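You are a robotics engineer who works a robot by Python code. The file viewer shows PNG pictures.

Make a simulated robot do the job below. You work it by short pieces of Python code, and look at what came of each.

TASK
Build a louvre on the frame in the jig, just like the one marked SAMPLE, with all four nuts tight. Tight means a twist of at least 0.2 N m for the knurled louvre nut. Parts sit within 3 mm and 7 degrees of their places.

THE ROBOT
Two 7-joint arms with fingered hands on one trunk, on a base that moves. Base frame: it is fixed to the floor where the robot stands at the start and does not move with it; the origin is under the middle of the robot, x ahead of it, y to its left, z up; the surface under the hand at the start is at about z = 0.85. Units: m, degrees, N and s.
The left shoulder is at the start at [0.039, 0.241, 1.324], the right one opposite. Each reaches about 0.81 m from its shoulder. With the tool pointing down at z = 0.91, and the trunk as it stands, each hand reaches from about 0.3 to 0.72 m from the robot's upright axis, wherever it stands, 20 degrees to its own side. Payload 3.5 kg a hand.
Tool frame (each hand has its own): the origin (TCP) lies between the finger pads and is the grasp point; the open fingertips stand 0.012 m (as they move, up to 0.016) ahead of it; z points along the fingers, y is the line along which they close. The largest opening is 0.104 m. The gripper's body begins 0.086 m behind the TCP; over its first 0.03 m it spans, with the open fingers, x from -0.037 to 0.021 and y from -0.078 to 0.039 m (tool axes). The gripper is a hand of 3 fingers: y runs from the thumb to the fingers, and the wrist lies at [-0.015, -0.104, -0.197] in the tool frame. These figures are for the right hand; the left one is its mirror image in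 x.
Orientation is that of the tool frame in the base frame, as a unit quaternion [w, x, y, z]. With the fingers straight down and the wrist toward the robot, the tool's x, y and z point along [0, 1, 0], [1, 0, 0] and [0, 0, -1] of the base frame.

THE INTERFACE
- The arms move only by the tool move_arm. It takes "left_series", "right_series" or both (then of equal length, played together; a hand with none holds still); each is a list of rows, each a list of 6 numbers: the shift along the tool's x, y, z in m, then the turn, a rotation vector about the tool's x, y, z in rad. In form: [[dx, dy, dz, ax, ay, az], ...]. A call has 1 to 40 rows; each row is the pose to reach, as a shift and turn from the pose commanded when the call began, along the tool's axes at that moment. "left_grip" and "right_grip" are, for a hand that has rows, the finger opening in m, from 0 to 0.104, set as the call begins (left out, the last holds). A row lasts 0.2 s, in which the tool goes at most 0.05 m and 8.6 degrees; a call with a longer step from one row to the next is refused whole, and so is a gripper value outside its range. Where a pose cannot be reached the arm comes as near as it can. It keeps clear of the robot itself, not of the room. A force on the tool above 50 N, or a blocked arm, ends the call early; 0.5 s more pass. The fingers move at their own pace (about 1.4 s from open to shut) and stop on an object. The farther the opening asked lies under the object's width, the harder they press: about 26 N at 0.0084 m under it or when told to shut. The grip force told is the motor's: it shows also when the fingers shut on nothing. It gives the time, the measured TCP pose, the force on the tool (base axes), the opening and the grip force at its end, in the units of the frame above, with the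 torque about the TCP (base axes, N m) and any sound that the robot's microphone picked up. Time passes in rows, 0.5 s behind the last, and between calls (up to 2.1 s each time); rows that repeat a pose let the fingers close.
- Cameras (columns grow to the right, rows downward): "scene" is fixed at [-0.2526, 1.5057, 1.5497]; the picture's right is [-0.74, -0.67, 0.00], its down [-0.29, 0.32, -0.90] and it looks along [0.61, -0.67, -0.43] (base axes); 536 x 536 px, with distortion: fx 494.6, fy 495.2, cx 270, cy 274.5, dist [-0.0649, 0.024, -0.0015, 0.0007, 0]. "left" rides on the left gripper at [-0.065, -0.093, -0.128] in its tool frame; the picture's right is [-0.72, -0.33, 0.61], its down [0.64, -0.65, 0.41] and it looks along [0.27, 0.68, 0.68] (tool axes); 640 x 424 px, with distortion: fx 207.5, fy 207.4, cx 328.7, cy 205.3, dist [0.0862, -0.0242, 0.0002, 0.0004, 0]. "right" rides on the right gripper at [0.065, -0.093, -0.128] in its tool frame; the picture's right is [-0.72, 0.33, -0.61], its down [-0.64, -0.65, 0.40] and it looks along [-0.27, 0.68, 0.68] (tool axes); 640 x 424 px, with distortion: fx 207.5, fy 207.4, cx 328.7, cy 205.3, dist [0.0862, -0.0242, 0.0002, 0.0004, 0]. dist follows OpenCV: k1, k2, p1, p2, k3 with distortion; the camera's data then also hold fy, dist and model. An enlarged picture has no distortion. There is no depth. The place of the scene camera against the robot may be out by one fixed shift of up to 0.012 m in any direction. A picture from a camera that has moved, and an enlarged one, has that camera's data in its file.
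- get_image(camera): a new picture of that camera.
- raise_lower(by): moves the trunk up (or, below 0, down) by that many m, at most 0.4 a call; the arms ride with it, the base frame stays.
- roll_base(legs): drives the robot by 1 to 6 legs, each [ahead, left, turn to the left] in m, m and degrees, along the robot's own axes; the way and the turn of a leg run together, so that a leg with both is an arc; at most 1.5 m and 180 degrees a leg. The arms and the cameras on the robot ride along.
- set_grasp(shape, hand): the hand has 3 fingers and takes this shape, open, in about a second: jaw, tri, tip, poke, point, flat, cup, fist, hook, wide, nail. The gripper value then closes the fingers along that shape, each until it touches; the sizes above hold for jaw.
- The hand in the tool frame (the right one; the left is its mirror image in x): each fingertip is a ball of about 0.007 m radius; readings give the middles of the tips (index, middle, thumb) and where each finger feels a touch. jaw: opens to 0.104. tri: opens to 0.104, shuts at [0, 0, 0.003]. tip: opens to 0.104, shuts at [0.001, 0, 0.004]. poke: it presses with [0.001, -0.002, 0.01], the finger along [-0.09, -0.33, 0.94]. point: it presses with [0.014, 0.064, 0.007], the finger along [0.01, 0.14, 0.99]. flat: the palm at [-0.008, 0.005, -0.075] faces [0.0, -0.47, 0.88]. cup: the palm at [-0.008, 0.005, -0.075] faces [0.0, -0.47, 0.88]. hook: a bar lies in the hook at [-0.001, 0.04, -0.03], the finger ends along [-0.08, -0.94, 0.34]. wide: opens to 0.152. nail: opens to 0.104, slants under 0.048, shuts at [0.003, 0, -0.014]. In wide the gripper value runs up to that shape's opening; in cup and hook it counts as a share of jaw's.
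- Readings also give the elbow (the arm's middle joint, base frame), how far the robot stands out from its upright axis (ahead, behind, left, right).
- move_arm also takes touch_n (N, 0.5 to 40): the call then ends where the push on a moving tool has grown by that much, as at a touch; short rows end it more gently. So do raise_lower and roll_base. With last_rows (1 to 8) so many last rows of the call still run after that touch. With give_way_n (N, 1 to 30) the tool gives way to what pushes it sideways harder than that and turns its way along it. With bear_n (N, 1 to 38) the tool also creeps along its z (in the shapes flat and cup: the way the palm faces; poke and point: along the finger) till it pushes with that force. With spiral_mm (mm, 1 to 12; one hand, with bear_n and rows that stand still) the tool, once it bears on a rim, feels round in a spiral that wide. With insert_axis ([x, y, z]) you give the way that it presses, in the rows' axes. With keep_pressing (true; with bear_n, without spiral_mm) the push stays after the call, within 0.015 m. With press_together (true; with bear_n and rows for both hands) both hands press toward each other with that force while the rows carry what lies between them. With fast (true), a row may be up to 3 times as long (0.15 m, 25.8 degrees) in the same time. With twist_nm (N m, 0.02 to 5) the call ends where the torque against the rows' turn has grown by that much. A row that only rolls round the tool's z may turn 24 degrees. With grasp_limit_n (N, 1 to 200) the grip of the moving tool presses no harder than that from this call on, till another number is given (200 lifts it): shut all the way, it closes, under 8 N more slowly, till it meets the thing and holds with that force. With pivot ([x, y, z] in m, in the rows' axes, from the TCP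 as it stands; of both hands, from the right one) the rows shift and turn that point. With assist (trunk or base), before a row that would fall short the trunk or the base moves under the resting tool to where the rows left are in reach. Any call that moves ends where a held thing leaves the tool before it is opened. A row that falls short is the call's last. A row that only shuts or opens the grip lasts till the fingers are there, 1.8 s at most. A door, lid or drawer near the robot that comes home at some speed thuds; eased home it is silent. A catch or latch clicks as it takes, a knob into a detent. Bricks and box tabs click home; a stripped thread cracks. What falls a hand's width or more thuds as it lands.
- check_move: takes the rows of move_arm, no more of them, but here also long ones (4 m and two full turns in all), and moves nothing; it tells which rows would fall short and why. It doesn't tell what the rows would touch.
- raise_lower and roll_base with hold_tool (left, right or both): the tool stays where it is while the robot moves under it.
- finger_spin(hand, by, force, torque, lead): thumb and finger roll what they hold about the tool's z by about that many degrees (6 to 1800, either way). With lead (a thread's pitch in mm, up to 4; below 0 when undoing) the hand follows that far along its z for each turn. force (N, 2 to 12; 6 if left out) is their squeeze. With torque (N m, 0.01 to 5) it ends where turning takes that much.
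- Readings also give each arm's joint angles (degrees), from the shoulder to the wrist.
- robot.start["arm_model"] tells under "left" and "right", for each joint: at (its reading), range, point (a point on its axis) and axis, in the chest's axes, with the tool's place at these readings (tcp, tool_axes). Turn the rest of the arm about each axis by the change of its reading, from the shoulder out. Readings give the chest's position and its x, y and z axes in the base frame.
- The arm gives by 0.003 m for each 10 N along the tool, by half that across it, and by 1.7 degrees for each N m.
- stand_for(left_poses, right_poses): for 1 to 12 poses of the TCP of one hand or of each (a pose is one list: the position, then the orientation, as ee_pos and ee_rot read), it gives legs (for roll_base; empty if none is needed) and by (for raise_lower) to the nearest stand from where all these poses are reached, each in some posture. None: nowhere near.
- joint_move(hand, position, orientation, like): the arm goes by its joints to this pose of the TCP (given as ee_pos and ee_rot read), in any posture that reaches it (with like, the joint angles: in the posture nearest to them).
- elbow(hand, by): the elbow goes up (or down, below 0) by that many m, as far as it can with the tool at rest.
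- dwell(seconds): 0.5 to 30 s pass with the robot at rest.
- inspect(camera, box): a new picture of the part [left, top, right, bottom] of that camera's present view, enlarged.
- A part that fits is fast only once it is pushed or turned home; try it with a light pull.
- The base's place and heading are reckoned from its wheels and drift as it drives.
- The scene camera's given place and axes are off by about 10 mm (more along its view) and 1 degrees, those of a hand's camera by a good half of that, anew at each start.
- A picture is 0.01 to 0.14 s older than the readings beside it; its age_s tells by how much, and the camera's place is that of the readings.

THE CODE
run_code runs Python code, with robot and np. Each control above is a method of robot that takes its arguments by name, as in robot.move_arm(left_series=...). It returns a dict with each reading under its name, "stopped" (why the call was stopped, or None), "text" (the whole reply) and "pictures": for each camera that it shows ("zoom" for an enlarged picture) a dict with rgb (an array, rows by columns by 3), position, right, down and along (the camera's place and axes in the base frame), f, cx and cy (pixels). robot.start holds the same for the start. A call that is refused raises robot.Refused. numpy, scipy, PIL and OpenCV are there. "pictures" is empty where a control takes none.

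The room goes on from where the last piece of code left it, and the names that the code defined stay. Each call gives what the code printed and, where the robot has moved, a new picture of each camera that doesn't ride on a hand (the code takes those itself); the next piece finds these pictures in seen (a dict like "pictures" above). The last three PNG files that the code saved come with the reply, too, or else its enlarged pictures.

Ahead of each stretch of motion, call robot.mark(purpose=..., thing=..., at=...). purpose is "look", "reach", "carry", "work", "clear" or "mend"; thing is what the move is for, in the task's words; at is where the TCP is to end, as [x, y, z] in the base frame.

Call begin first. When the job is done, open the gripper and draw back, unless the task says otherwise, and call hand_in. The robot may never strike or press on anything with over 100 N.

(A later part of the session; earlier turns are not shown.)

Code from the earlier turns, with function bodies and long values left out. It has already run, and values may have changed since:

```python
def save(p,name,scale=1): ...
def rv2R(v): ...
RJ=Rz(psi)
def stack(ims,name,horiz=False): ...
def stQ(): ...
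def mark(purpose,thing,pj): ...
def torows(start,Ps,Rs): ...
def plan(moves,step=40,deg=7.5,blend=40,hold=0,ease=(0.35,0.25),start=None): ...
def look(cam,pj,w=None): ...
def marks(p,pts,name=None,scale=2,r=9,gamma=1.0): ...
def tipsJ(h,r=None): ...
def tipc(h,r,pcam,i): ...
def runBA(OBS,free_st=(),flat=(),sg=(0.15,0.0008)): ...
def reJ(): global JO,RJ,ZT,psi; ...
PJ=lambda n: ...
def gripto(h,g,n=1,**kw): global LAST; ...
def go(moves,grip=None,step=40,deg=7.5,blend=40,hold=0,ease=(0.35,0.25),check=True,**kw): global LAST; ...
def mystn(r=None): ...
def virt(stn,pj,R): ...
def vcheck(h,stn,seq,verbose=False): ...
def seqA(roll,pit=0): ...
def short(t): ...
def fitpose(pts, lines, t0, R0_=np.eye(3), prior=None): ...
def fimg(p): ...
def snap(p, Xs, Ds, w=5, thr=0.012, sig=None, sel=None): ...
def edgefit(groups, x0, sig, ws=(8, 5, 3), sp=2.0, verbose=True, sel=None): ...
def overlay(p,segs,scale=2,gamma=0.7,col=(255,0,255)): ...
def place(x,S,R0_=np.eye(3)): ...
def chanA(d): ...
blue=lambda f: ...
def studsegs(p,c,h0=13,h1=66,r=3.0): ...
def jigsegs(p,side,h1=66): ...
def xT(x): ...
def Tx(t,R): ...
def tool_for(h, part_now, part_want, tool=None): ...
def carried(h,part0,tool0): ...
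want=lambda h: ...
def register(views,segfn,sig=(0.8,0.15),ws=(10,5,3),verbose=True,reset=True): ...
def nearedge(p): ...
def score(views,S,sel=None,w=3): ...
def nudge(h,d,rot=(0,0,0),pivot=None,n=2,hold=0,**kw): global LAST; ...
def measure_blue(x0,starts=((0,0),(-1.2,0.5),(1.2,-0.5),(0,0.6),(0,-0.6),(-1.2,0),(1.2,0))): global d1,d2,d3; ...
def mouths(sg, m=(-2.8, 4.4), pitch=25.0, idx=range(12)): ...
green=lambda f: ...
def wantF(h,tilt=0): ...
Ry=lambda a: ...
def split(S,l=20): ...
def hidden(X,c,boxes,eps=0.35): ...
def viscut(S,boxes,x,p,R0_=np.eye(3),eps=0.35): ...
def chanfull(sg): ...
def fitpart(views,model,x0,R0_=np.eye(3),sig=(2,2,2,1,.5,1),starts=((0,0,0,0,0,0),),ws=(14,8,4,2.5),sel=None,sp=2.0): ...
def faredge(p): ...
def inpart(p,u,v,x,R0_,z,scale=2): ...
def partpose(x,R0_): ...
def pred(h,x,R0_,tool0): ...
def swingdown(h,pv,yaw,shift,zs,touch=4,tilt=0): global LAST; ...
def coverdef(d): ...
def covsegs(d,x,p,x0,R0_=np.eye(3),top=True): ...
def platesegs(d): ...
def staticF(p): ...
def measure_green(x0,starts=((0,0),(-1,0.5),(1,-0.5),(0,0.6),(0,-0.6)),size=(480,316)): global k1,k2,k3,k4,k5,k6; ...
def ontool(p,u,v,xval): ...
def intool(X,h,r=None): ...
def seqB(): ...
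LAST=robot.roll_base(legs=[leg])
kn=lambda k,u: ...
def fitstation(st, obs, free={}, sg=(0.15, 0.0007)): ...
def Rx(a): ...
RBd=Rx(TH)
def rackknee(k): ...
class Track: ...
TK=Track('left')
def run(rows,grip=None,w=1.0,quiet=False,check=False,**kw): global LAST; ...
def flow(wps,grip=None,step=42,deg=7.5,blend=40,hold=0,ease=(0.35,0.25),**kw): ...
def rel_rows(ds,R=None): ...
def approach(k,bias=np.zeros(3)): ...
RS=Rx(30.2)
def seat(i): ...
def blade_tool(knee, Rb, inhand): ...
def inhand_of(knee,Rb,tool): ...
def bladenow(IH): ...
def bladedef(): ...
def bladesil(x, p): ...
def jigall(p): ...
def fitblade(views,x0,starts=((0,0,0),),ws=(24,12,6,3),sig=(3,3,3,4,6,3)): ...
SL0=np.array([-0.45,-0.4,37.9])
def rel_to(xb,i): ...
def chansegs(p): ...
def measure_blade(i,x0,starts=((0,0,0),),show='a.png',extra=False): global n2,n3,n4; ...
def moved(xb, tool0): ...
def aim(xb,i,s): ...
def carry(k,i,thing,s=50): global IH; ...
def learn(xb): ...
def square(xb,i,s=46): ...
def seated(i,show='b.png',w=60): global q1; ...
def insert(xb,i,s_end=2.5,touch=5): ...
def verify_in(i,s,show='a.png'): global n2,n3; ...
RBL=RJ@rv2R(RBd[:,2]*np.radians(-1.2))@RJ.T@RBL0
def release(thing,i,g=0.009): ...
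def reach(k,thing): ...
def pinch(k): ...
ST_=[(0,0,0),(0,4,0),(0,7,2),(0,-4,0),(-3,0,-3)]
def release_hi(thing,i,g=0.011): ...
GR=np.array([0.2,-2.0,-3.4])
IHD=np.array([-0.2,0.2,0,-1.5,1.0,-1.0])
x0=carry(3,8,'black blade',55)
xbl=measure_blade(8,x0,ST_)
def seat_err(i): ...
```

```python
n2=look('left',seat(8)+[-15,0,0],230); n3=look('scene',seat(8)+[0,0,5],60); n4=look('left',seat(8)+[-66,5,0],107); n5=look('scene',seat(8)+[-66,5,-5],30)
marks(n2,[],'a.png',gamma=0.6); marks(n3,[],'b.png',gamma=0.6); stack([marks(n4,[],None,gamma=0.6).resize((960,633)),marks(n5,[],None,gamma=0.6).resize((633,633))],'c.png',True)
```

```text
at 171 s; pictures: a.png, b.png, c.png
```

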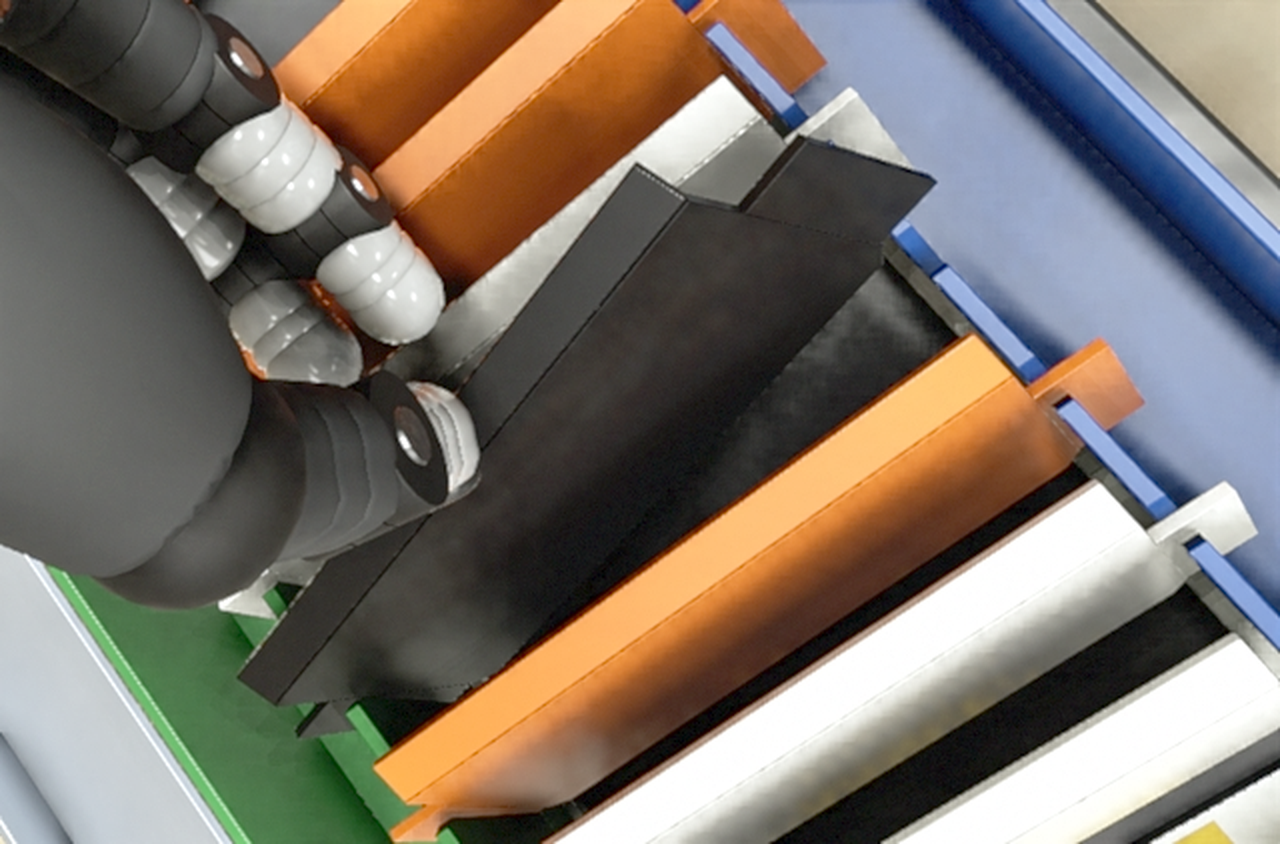

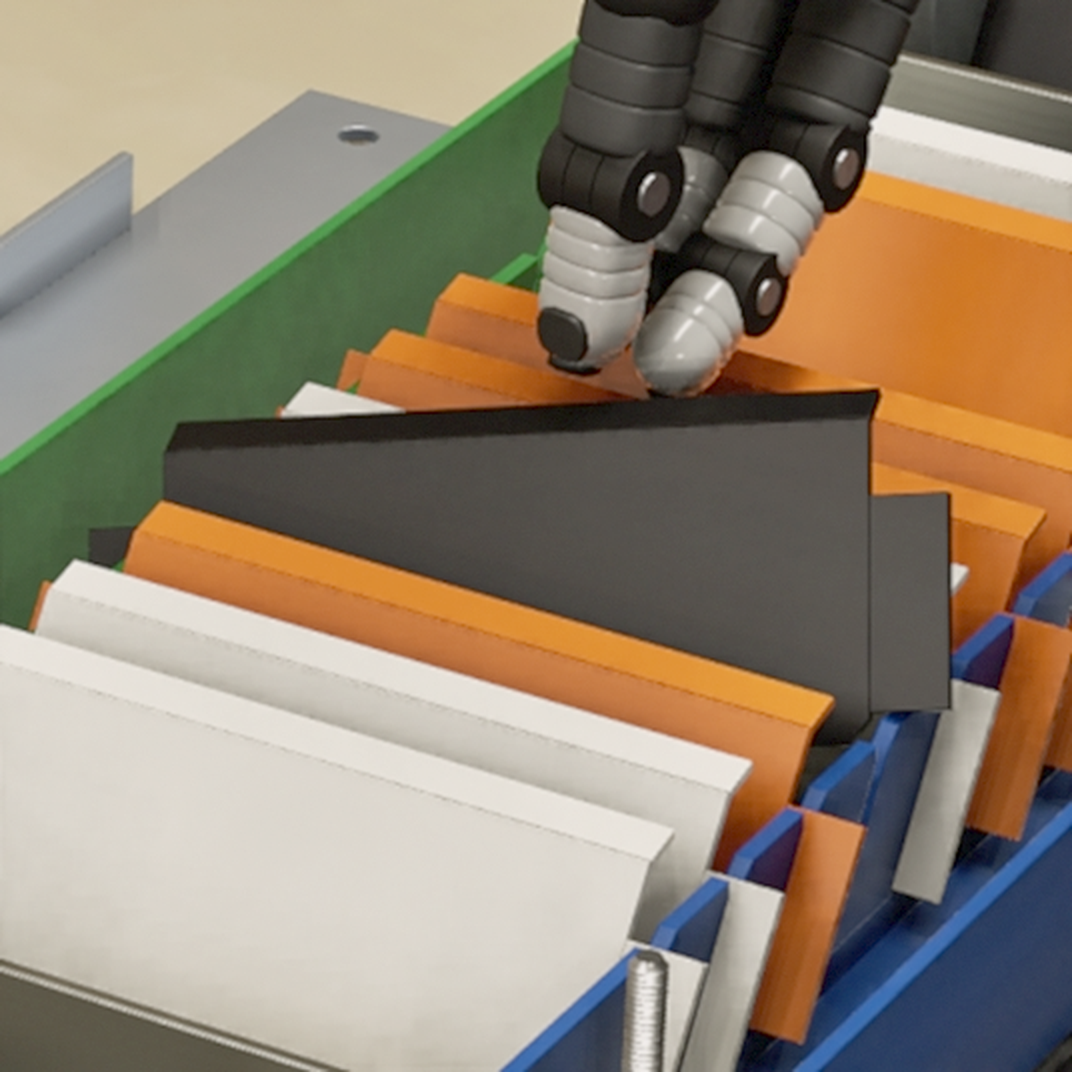

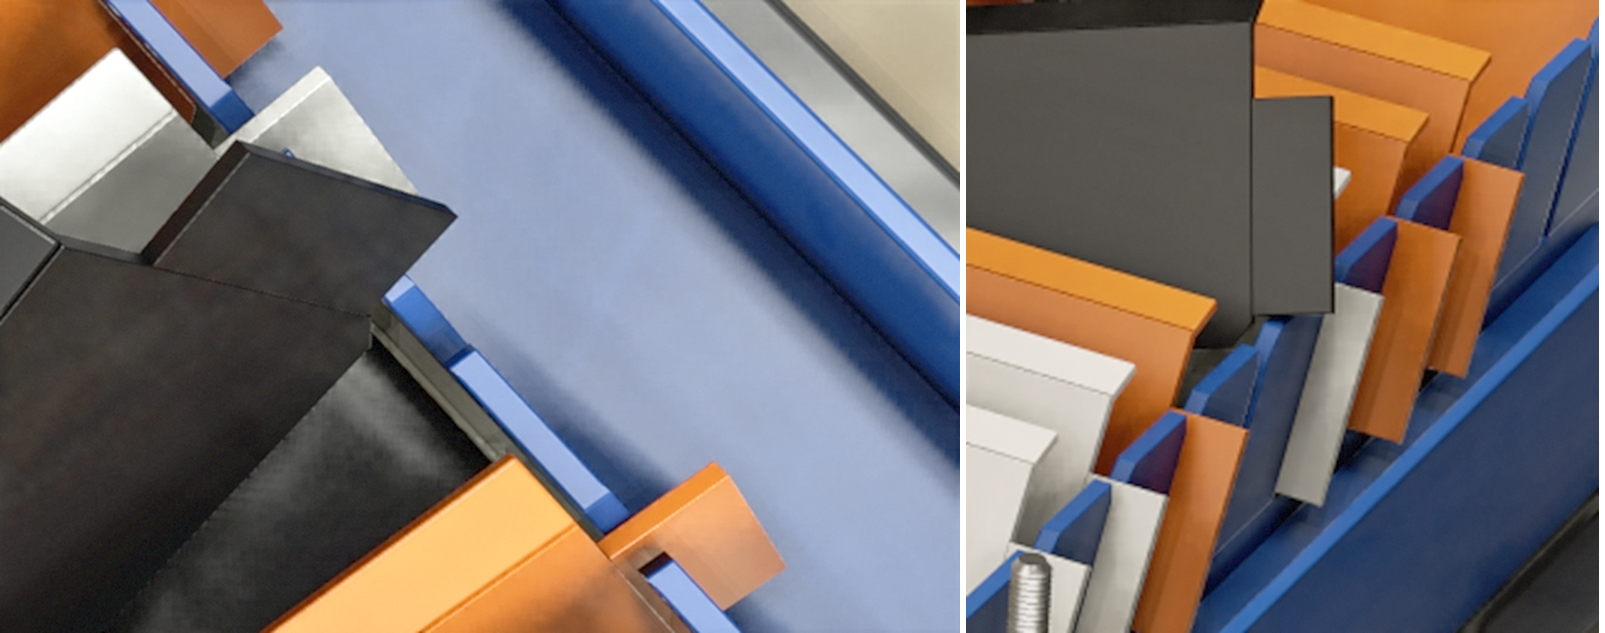

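```python
print('RS',np.round(RS,3)); print('seat8',seat(8),'SL0',SL0); print('RBL',np.round(RJ.T@RBL,3)); print('RBd',np.round(RBd,3)); print('IHD',IHD,'GR',GR,'ST_',ST_)
pts=[(n2,637,165,[-59,-6.5,6.5]),(n2,686,200,[-59,0,0]),(n2,803,140,[-71.7,0,-12]),(n2,936,181,[-71.7,0,-46]),(n2,238,678,[59,-6.5,6.5]),(n2,277,707,[59,0,0]),(n2,297,738,[71.7,0,-12]),
(n3,879,390,[-59,-6.5,6.5]),(n3,871,415,[-59,0,0]),(n3,948,492,[-71.7,0,-12]),(n3,950,709,[-71.7,0,-46]),(n3,181,423,[59,-6.5,6.5]),(n3,165,452,[59,0,0]),(n3,90,530,[71.7,0,-12])]
tk,Rk=fitpose(pts,[],seat(8)+RS@[0,0,20],RS)
xk=Tx(tk,Rk); print(rel_to(xk,8)); print(np.round(place(xk,[[-71.7,-1,-46],[-59,-1,-46],[-59,-1,-51],[59,-1,-51],[71.7,-1,-46],[71.7,-1,-12],[-59,0,0],[59,0,0]]),1))
stack([overlay(n2,place(xk,bladesil(xk,n2))).resize((1000,662)),overlay(n3,place(xk,bladesil(xk,n3))).resize((662,662))],'a.png',True)
save(n2,'b.png',2); save(n3,'c.png',2)
```

```text
RS [[ 1.     0.     0.   ]
 [ 0.     0.864 -0.503]
 [ 0.     0.503  0.864]]
seat8 [-0.45   50.7656 59.4913] SL0 [-0.45 -0.4  37.9 ]
RBL [[ 1.    -0.021  0.   ]
 [-0.018 -0.848  0.53 ]
 [-0.011 -0.53  -0.848]]
RBd [[ 1.     0.     0.   ]
 [ 0.     0.859 -0.512]
 [ 0.     0.512  0.859]]
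IHD [-0.2  0.2  0.  -1.5  1.  -1. ] GR [ 0.2 -2.  -3.4] ST_ [(0, 0, 0), (0, 4, 0), (0, 7, 2), (0, -4, 0), (-3, 0, -3)]
res [-8.3 -5.4  2.6 -0.6  2.  -0.1  0.7 -1.8 -3.5 -2.2  1.   0.1  4.3  0.2  0.2 -6.9 -4.5  3.4 -1.9 -0.7 -2.   0.9 -1.7 -4.2 -1.2  1.   0.6 -0.1]
knee [11.8 -3.8 18.4] rot [ 1.  17.4  2.2] tab ends n [-5.8 -0.9] u -2.2
[[-70.7  46.6  52.3]
 [-58.6  48.9  49.3]
 [-60.1  51.4  45.2]
 [ 52.4  73.3  17.2]
 [ 66.   73.2  18.2]
 [ 76.2  56.5  46.1]
 [-44.9  27.3  87.5]
 [ 67.7  49.2  59.4]]
at 171 s; pictures: a.png, b.png, c.png
```

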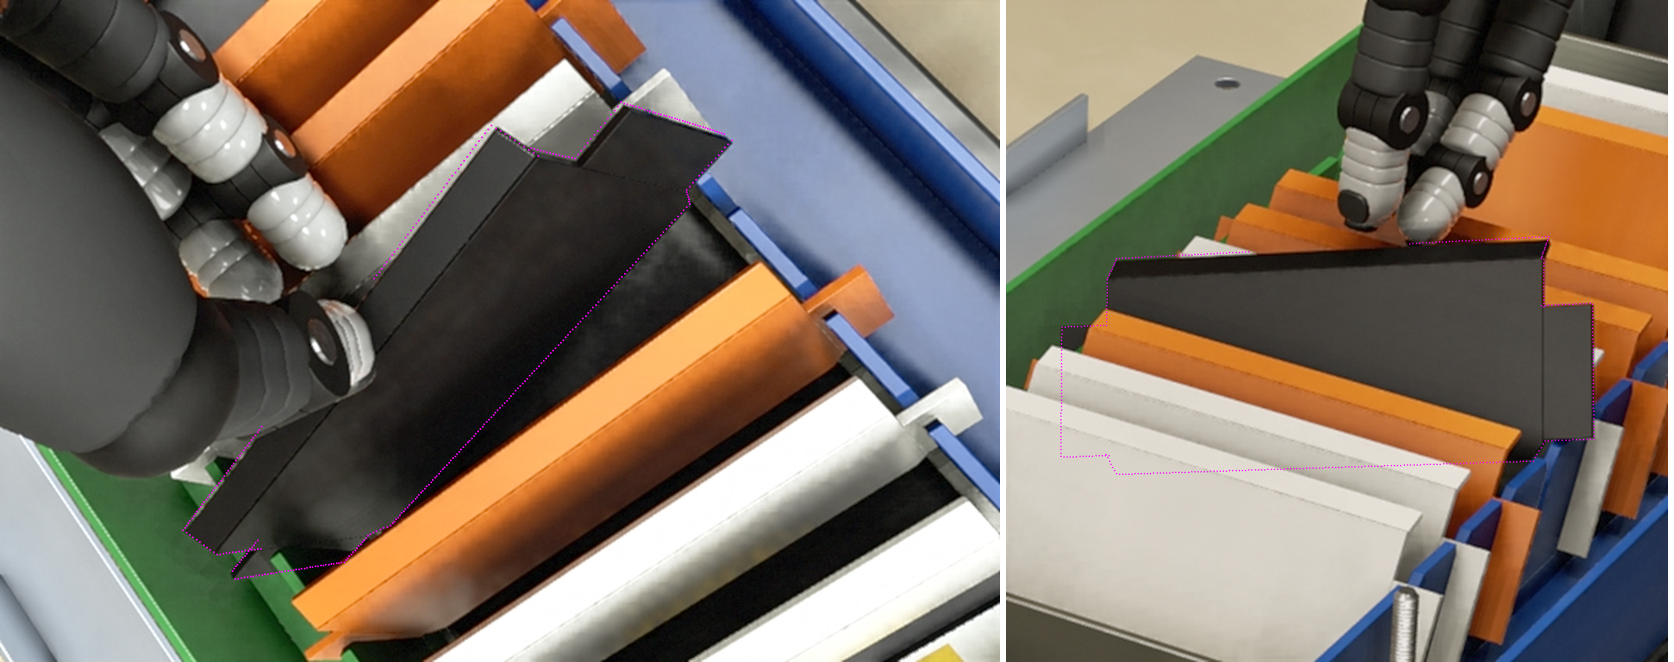

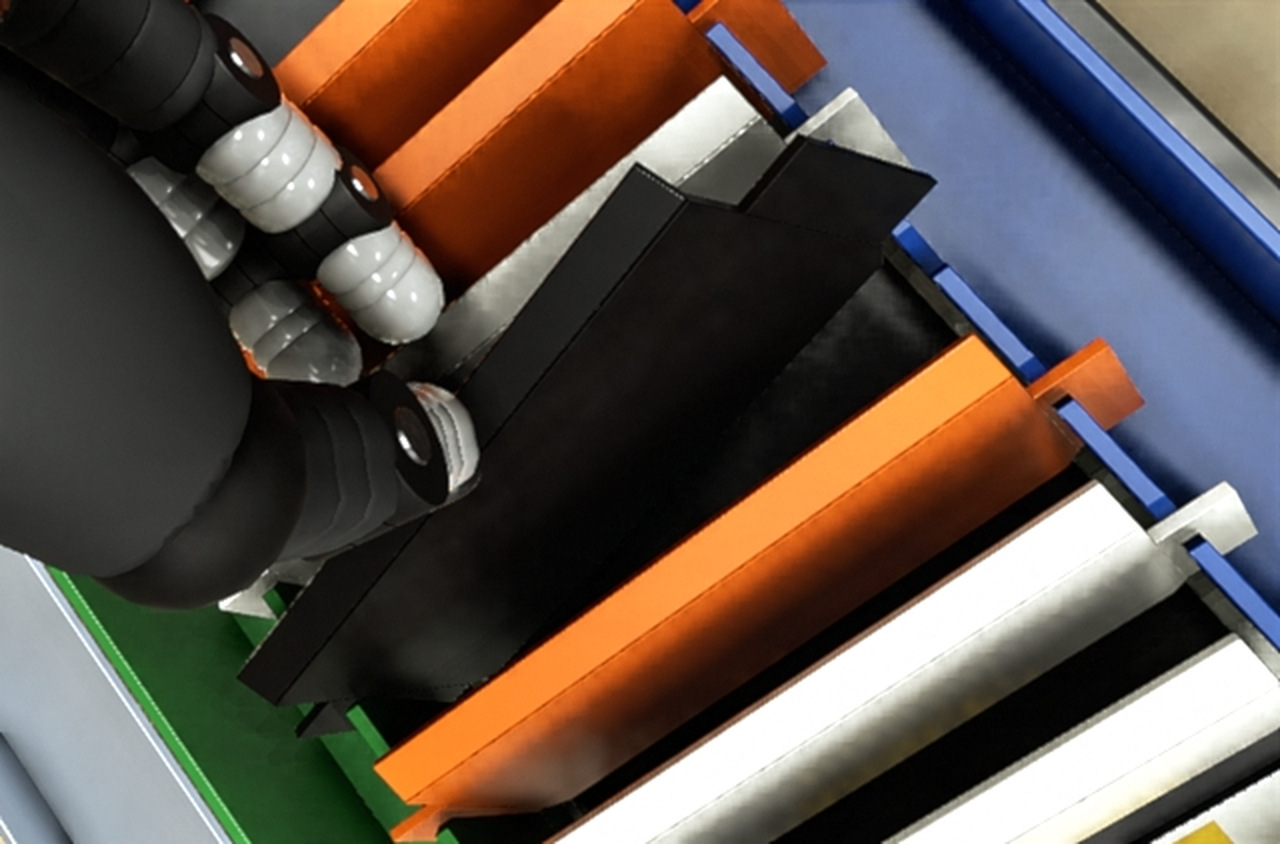

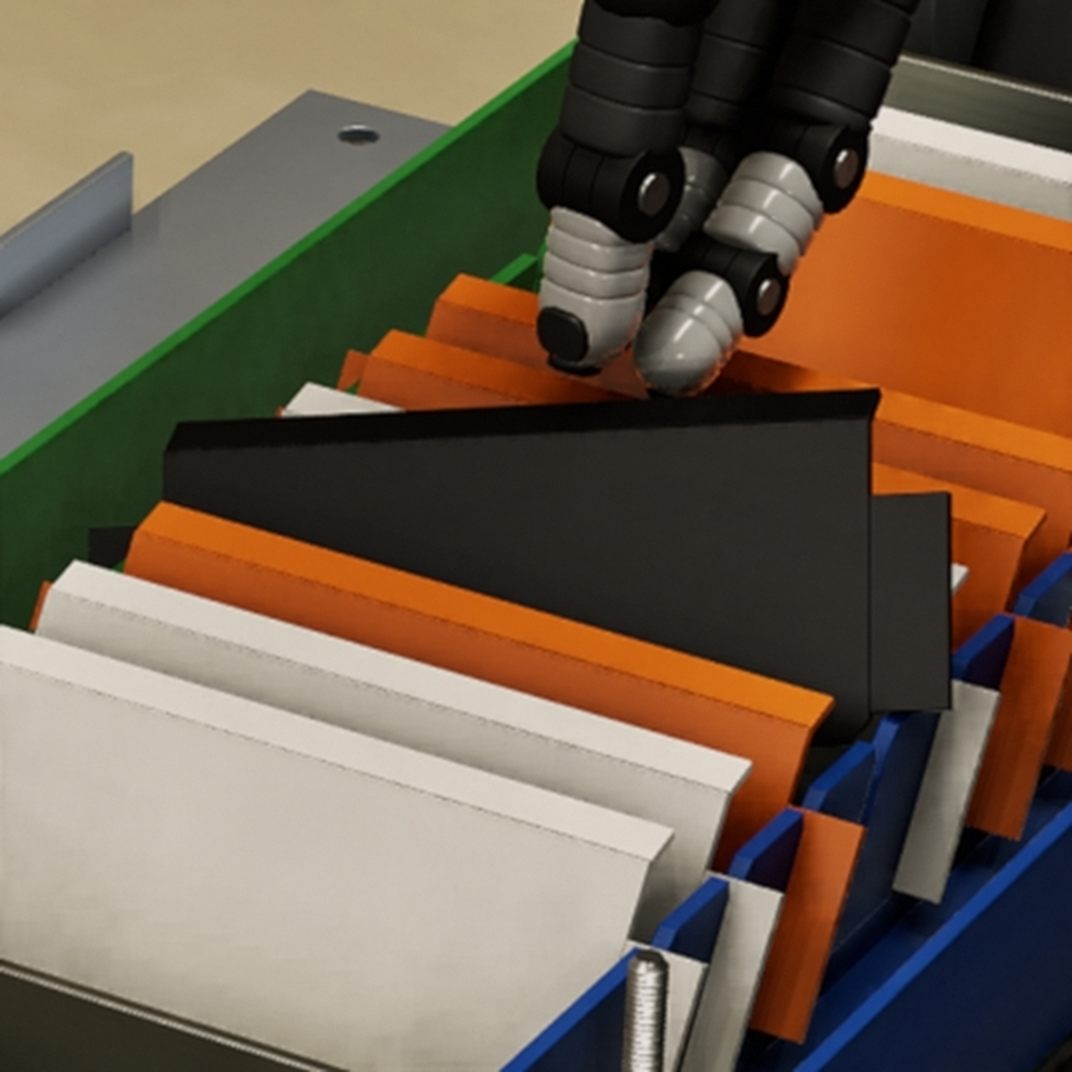

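```python
xk=measure_blade(8,xk,((0,0,0),))
tk,Rk=xT(xk)
print('corners rel seat (u,n,s)',np.round((place(xk,[[-71.7,-1,-46],[-62,-1,-46],[-59,-1,-51],[59,-1,-51],[71.7,-1,-46],[-47,0,0]])-seat(8))@RS,1).tolist())
print('tips in blade axes',np.round((tipsJ('left')-tk)@Rk,1).tolist())
ih=inhand_of(rackknee(0),RBd,(rackknee(0)+RBd@GR,RBL))
print(np.round(ih[0],1),np.round(ih[1],2))
cp,Rp=blade_tool(tk+Rk@[-47,0,0],Rk,ih); print(cp, np.round(RJ.T@Rp,2))
p,R=TK.now()
W=[(p+RS@[-8,0,10],R,8),(cp+Rk@[0,-4.5,20],Rp,8),(cp+Rk@[0,-3.5,10],Rp,5),(cp,Rp)]
rows=plan({'left':W},25,6,start={'left':TK.now()})['left_series']; print(len(rows),robot.check_move(left_series=rows)['text'])
print(LAST['left_joints'] if 'left_joints' in LAST else [k for k in LAST])
```

```text
reg [ 2.4 -0.6  0.8 -0.1  0.6  0.1] score [288, 169] knee [11.3 -2.5 17.8] rot [ 0.3 17.3  2.2] tab ends n [-4.9 -0.3] u -2.7
corners rel seat (u,n,s) [[-70.8, -6.4, -4.9], [-61.5, -6.0, -7.8], [-60.1, -5.9, -13.4], [52.4, -1.3, -48.5], [66.0, -0.8, -47.5], [-33.6, -4.4, 31.7]]
tips in blade axes [[-20.6, -19.4, 14.1], [-5.7, -19.9, 19.8], [-15.2, 3.9, 19.1]]
[-0.2 -2.1 -3.4] [[ 1.   -0.02 -0.  ]
 [-0.02 -1.   -0.02]
 [ 0.    0.02 -1.  ]]
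[-34.7882  30.9893  80.8181] [[ 0.95  0.01 -0.3 ]
 [ 0.16 -0.85  0.5 ]
 [-0.25 -0.52 -0.82]]
7 every row is in reach
left fingertips at the last pose, as now bent (base frame): [[0.434, 0.479, 0.924], [0.449, 0.484, 0.92], [0.436, 0.5, 0.936]]
['stopped', 'text', 't', 'left_ee_pos', 'left_ee_rot', 'left_wrist_force', 'left_wrist_torque', 'left_width', 'left_grip_force', 'left_shape', 'left_fingertips', 'left_joint angles', 'left_elbow', 'right_ee_pos', 'right_ee_rot', 'right_wrist_force', 'right_wrist_torque', 'right_width', 'right_grip_force', 'right_shape', 'right_fingertips', 'right_joint angles', 'right_elbow', "left joints allow a turn about the tool's z of", 'trunk travel left (down, up)', 'robot x, y, heading', 'stands out', 'chest position', 'chest axes', 'pictures']
at 171 s; pictures: scene, a.png
```

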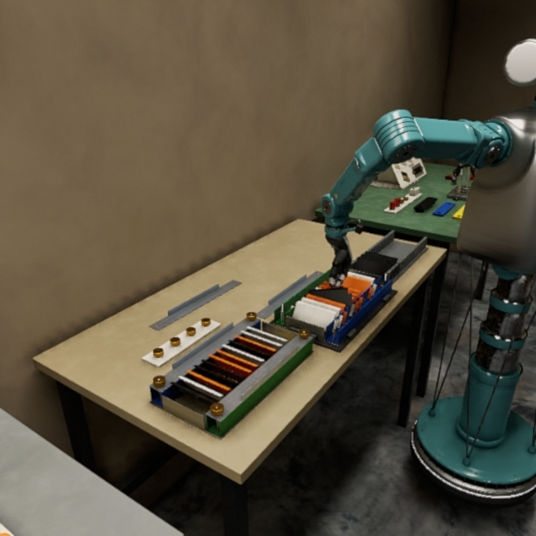

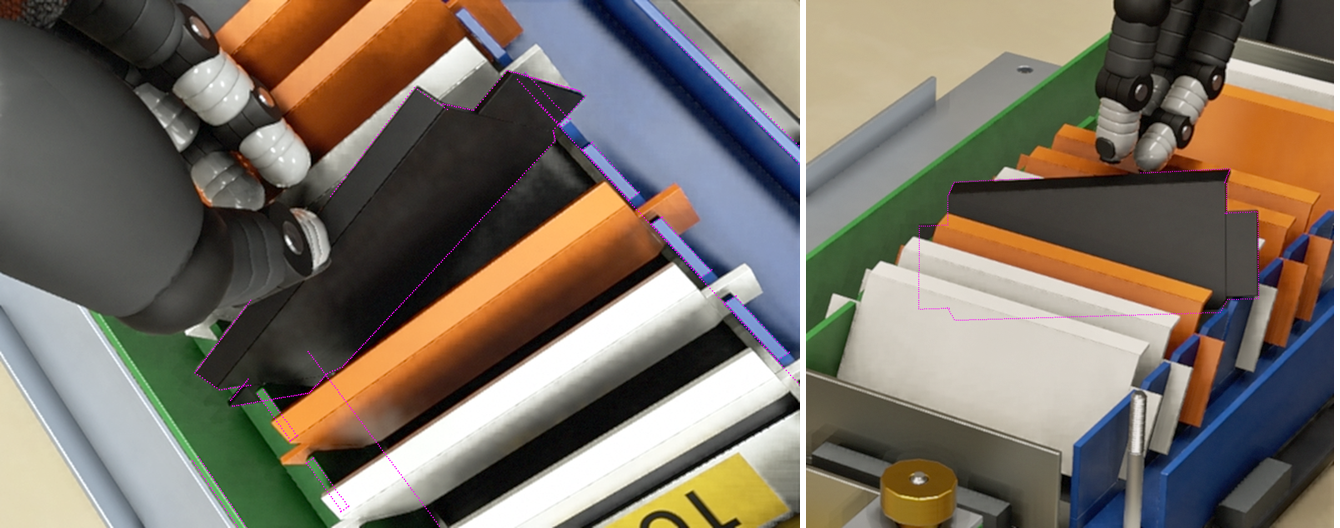

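```python
cp,Rp=blade_tool(tk+Rk@[-45,0,0],Rk,ih)
mark('mend','black blade',cp)
p,R=TK.now()
flow([(cp+Rk@[4,-5,21],Rp,10),(cp+Rk@[0,-3.5,10],Rp,5),(cp+Rk@[0,1,0.5],Rp)],0.013,step=16,deg=7,ease=(0.3,0.2),touch_n=4)
print('tips in blade axes',np.round((tipsJ('left')-tk)@Rk,1).tolist(),LAST.get('left_touch'))
n2=look('left',xk[:3]+[-30,10,-15],240); n3=look('scene',xk[:3]+[-10,10,-10],70)
stack([overlay(n2,place(xk,bladesil(xk,n2))).resize((1000,662)),overlay(n3,place(xk,bladesil(xk,n3))).resize((662,662))],'a.png',True)
```

```text
t 173.7 J [-33.6  31.9  82.2] err [-0.8 -0.1  0.8  0.   0.2  0.1] F [-0.7  0.8  0.1] w 0.0138 g 0.1 touch 0 []
tips in blade axes [[-51.6, -13.7, -6.8], [-35.3, -13.8, -6.1], [-45.7, 13.4, -4.8]] None
at 174 s; pictures: scene, a.png
```

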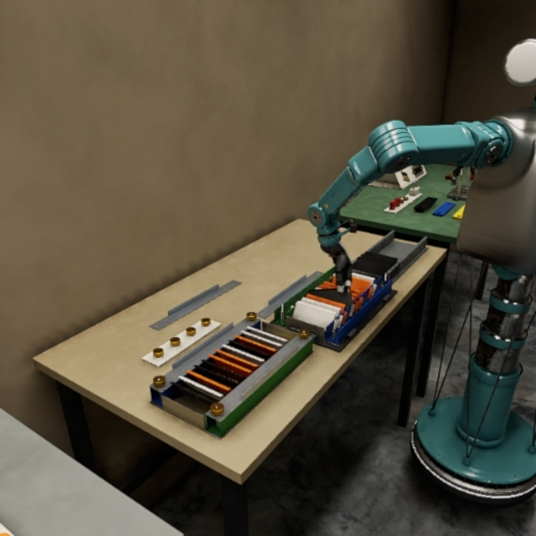

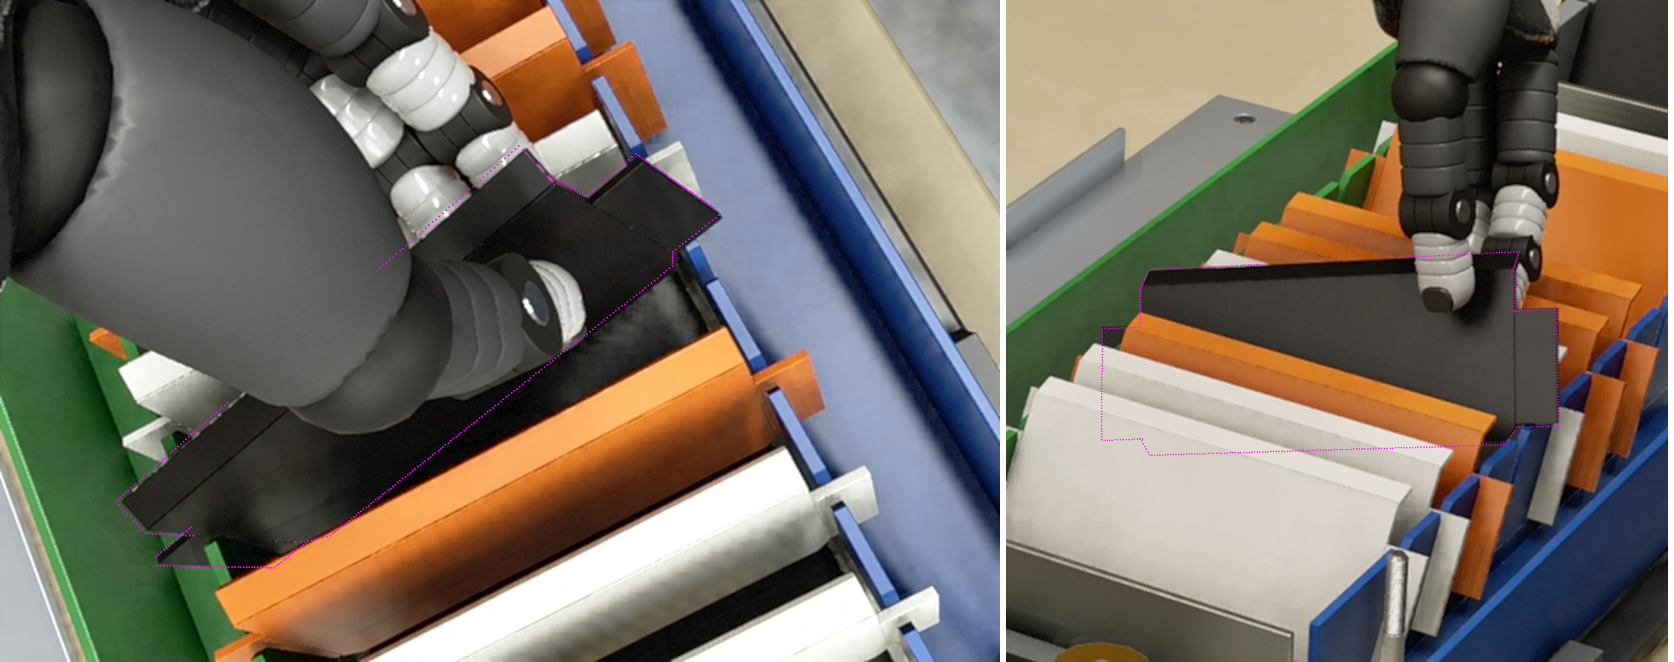

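```python
d=Rk@[0.5,-0.6,-1.2]
run(rel_rows([d]*4),0.0,w=0.5,grasp_limit_n=9)
print('tips in blade axes',np.round((tipsJ('left')-tk)@Rk,1).tolist(),LAST.get('left_touch'))
xk2=measure_blade(8,xk,((0,0,0),(3,0,0),(-3,0,0)))
print('corners rel seat (u,n,s)',np.round((place(xk2,[[-71.7,-1,-46],[-62,-1,-46],[-59,-1,-51],[59,-1,-51],[71.7,-1,-46],[-45,0,0]])-seat(8))@RS,1).tolist())
```

```text
t 175.0 J [-32.7  32.2  79.3] err [-0.   0.1 -0.6  0.   0.2  0.1] F [-0.6  1.2  0.9] w 0.0009 g 9.1 touch 3 []
tips in blade axes [[-50.1, -4.8, -9.3], [-33.5, -7.2, -7.8], [-44.1, 6.8, -6.4]] [[-0.0062, 0.0003, 0.0016], [0.0108, -0.0006, 0.0031], [-0.0004, -0.0019, 0.002]]
reg [ 0.4  0.4  0.3 -0.   0.3 -0. ] score [264, 186] knee [11.4 -1.8 18.2] rot [-0.3 17.4  1.6] tab ends n [-3.8 -0.6] u -2.6
corners rel seat (u,n,s) [[-70.7, -5.1, -4.3], [-61.5, -4.9, -7.2], [-60.1, -4.8, -12.9], [52.5, -1.7, -48.1], [66.1, -1.3, -47.1], [-31.6, -3.0, 31.6]]
at 175 s; pictures: scene, a.png
```

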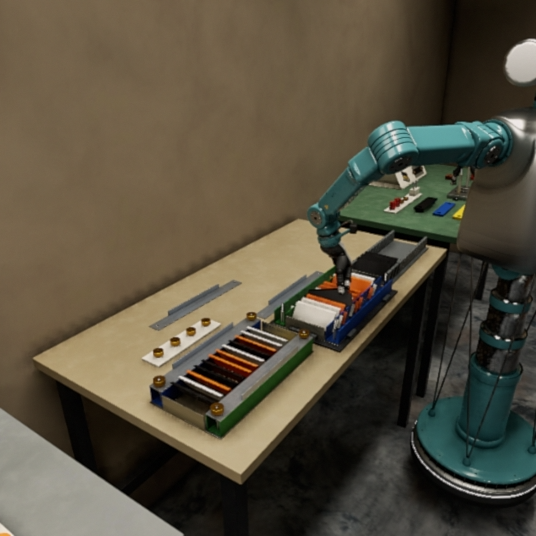

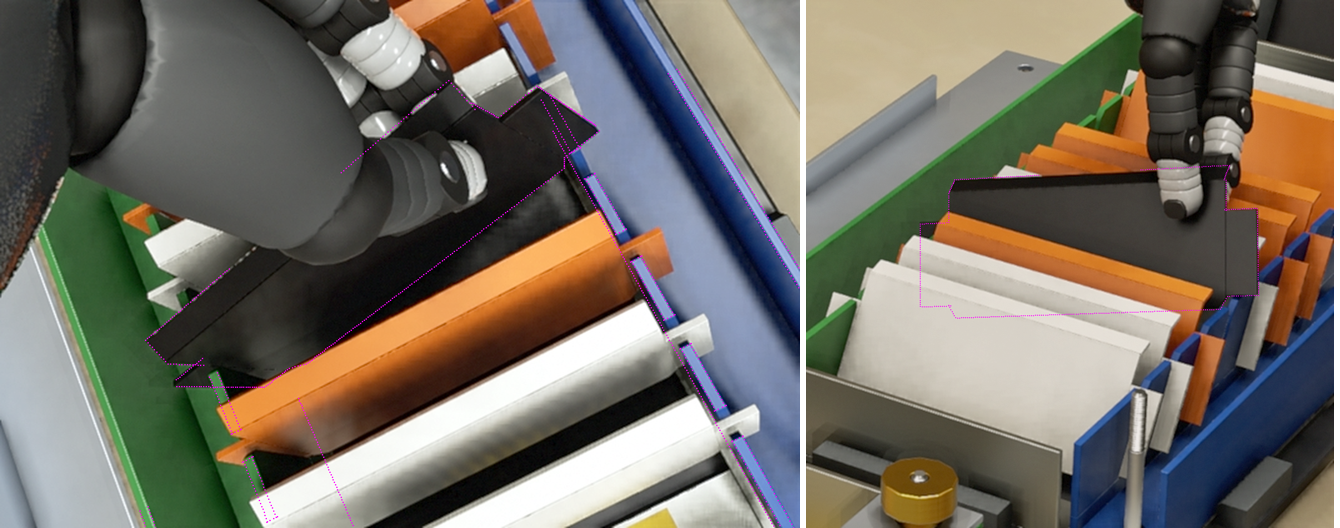

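```python
def tilted(i,th,xc=62.2,lift=0,n=0):
    Rb=RS@rv2R(np.radians([0,th,0])); c=seat(i)+RS@[63,n,-46+lift]; return c-Rb@[xc,0,-46],Rb
T=[tool_for('left',xT(xk2),tilted(8,th,xc,l,n),tool=TK.now()) for th,xc,l,n in ((17.8,65.5,0.3,-0.5),(17.4,62.5,0.3,0.2),(16.2,62.2,0,0.2),(14.8,62.2,0,0))]
print([np.round((t[0]-TK.now()[0])@RS,1) for t in T])
mark('mend','black blade',T[-1][0])
run(torows(TK.now(),[t[0] for t in T],[t[1] for t in T]),touch_n=3.5,check=True)
xk3=measure_blade(8,Tx(*tilted(8,15)),((0,0,0),(0,2,0)))
print('corners rel seat (u,n,s)',np.round((place(xk3,[[-71.7,-1,-46],[-66,-1,-46],[-59,-1,-51],[59,-1,-51],[71.7,-1,-46],[-45,0,0]])-seat(8))@RS,1).tolist())
q=look('left',seat(8)+[-62,5,-8],110); save(q,'b.png',2); q=look('scene',seat(8)+[-62,5,-8],30); save(q,'c.png',1.5)
```

```text
[array([3.3, 2.5, 0.3]), array([ 5.7,  3.2, -1.3]), array([ 4.5,  3.2, -3.6]), array([ 2.8,  3. , -5.8])]
t 176.1 J [-29.3  37.8  77.4] err [ 0.5  0.2  0.9 -0.4  0.1  0.2] F [-0.4 -0.3 -0.7] w 0.0 g 9.4 touch 3 []
reg [ 2.5  1.1 -0.1  0.   0.3 -0.1] score [234, 205] knee [15.3 -0.1 14.7] rot [-0.4 15.3 -0.2] tab ends n [-0.  -0.6] u 2.9
corners rel seat (u,n,s) [[-66.0, -1.0, -10.7], [-60.5, -1.0, -12.2], [-55.0, -1.1, -18.9], [58.8, -1.7, -50.0], [72.4, -1.7, -48.5], [-28.1, 0.2, 26.6]]
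at 176 s; pictures: scene, a.png, b.png, c.png
```

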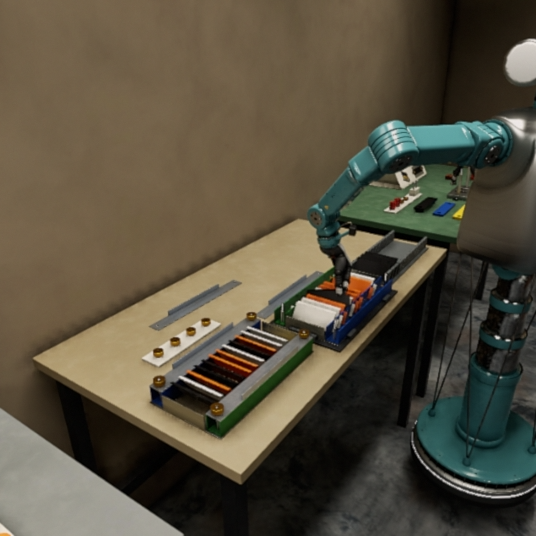

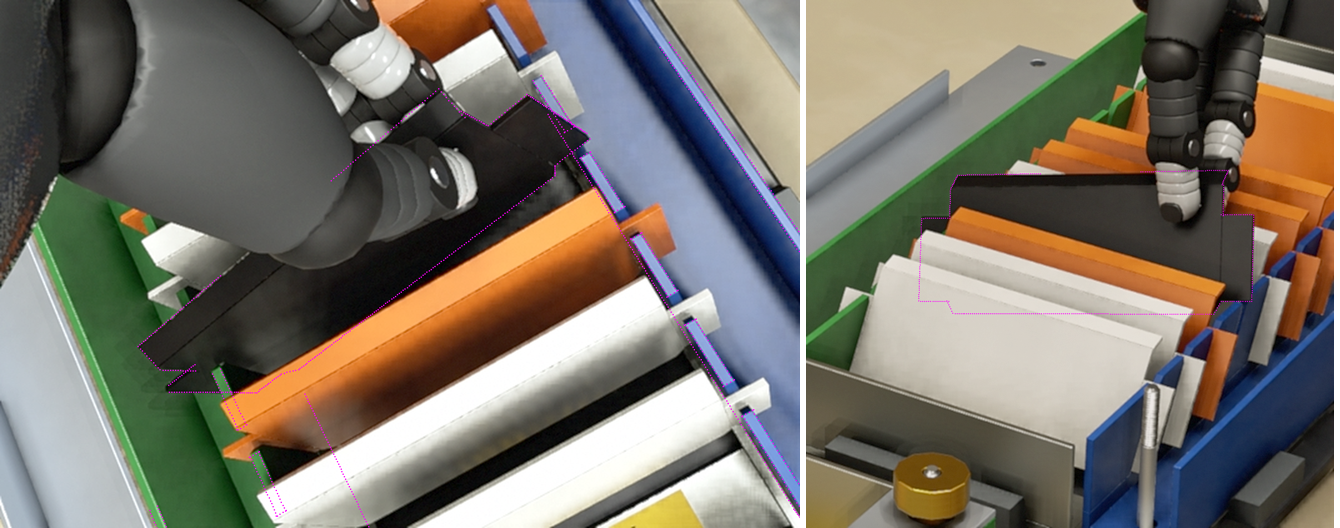

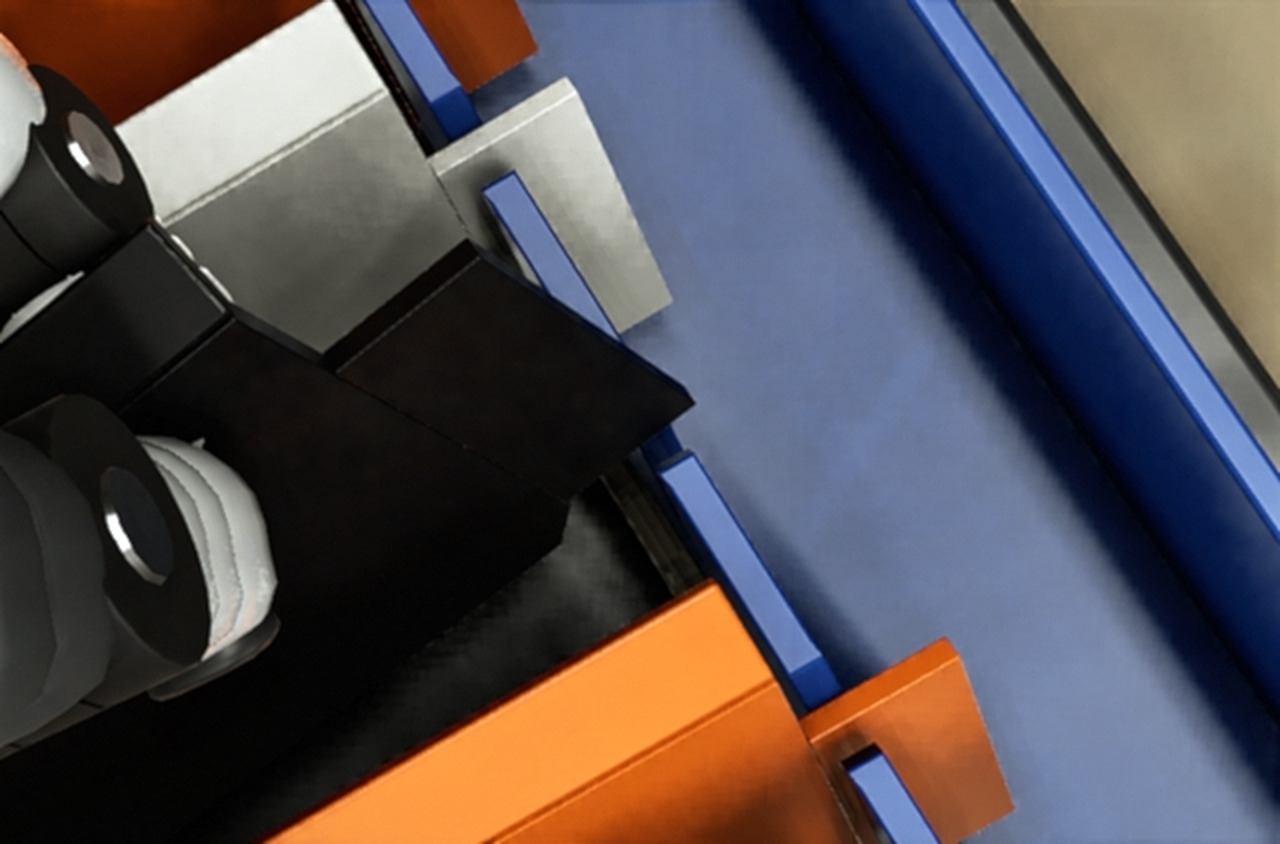

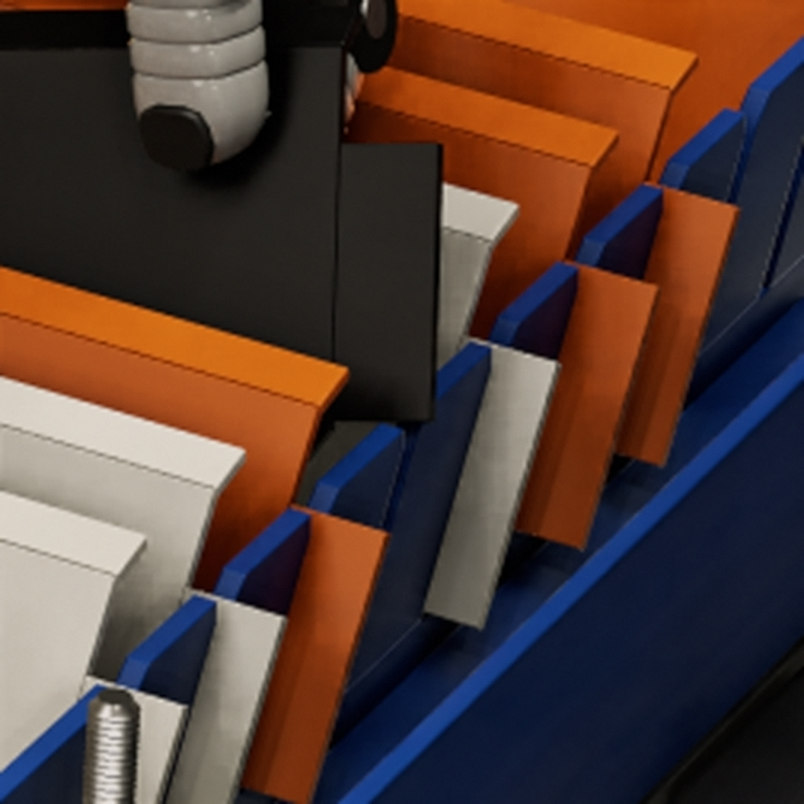

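```python
T=[tool_for('left',xT(xk3),tilted(8,th,xc,l,n),tool=TK.now()) for th,xc,l,n in ((13.8,62.8,-1,0.5),(12.0,62.8,-1,0.5))]
print([np.round((t[0]-TK.now()[0])@RS,1) for t in T])
run(torows(TK.now(),[t[0] for t in T],[t[1] for t in T]),touch_n=2.5,check=True)
xk4=measure_blade(8,Tx(*tilted(8,12.5)),((0,0,0),(0,2,0)))
print('corners rel seat (u,n,s)',np.round((place(xk4,[[-71.7,-1,-46],[-66,-1,-46],[-59,-1,-51],[59,-1,-51],[71.7,-1,-46],[-45,0,0]])-seat(8))@RS,1).tolist())
q=look('left',seat(8)+[-62,5,-8],110); q2=look('scene',seat(8)+[-62,5,-8],30); stack([overlay(q,np.zeros((0,2,3))).resize((1000,662)),overlay(q2,np.zeros((0,2,3))).resize((662,662))],'b.png',True)
```

```text
[array([-2.5,  0.4, -3.3]), array([-4.5,  0.4, -6.3])]
STOP/RESET stopped in row 2 (left hand): the force on the tool changed by as much as was asked; the commanded pose now lies on the row's line, as far along as the tool got
t 177.1 J [-31.3  39.3  76.7] err [0. 0. 0. 0. 0. 0.] F [-0.8 -0.6  1.1] w 0.0 g 9.4 touch 3 []
reg [ 0.   0.1  0.4  0.   0.4 -0.1] score [215, 191] knee [14.3  0.6 14.1] rot [-0.9 14.3 -0.9] tab ends n [ 1. -1.] u 2.7
corners rel seat (u,n,s) [[-66.5, 0.2, -12.8], [-61.0, 0.1, -14.2], [-55.5, -0.0, -20.7], [58.8, -2.0, -49.9], [72.4, -2.2, -48.2], [-29.3, 1.4, 25.2]]
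at 177 s; pictures: scene, a.png, b.png
```

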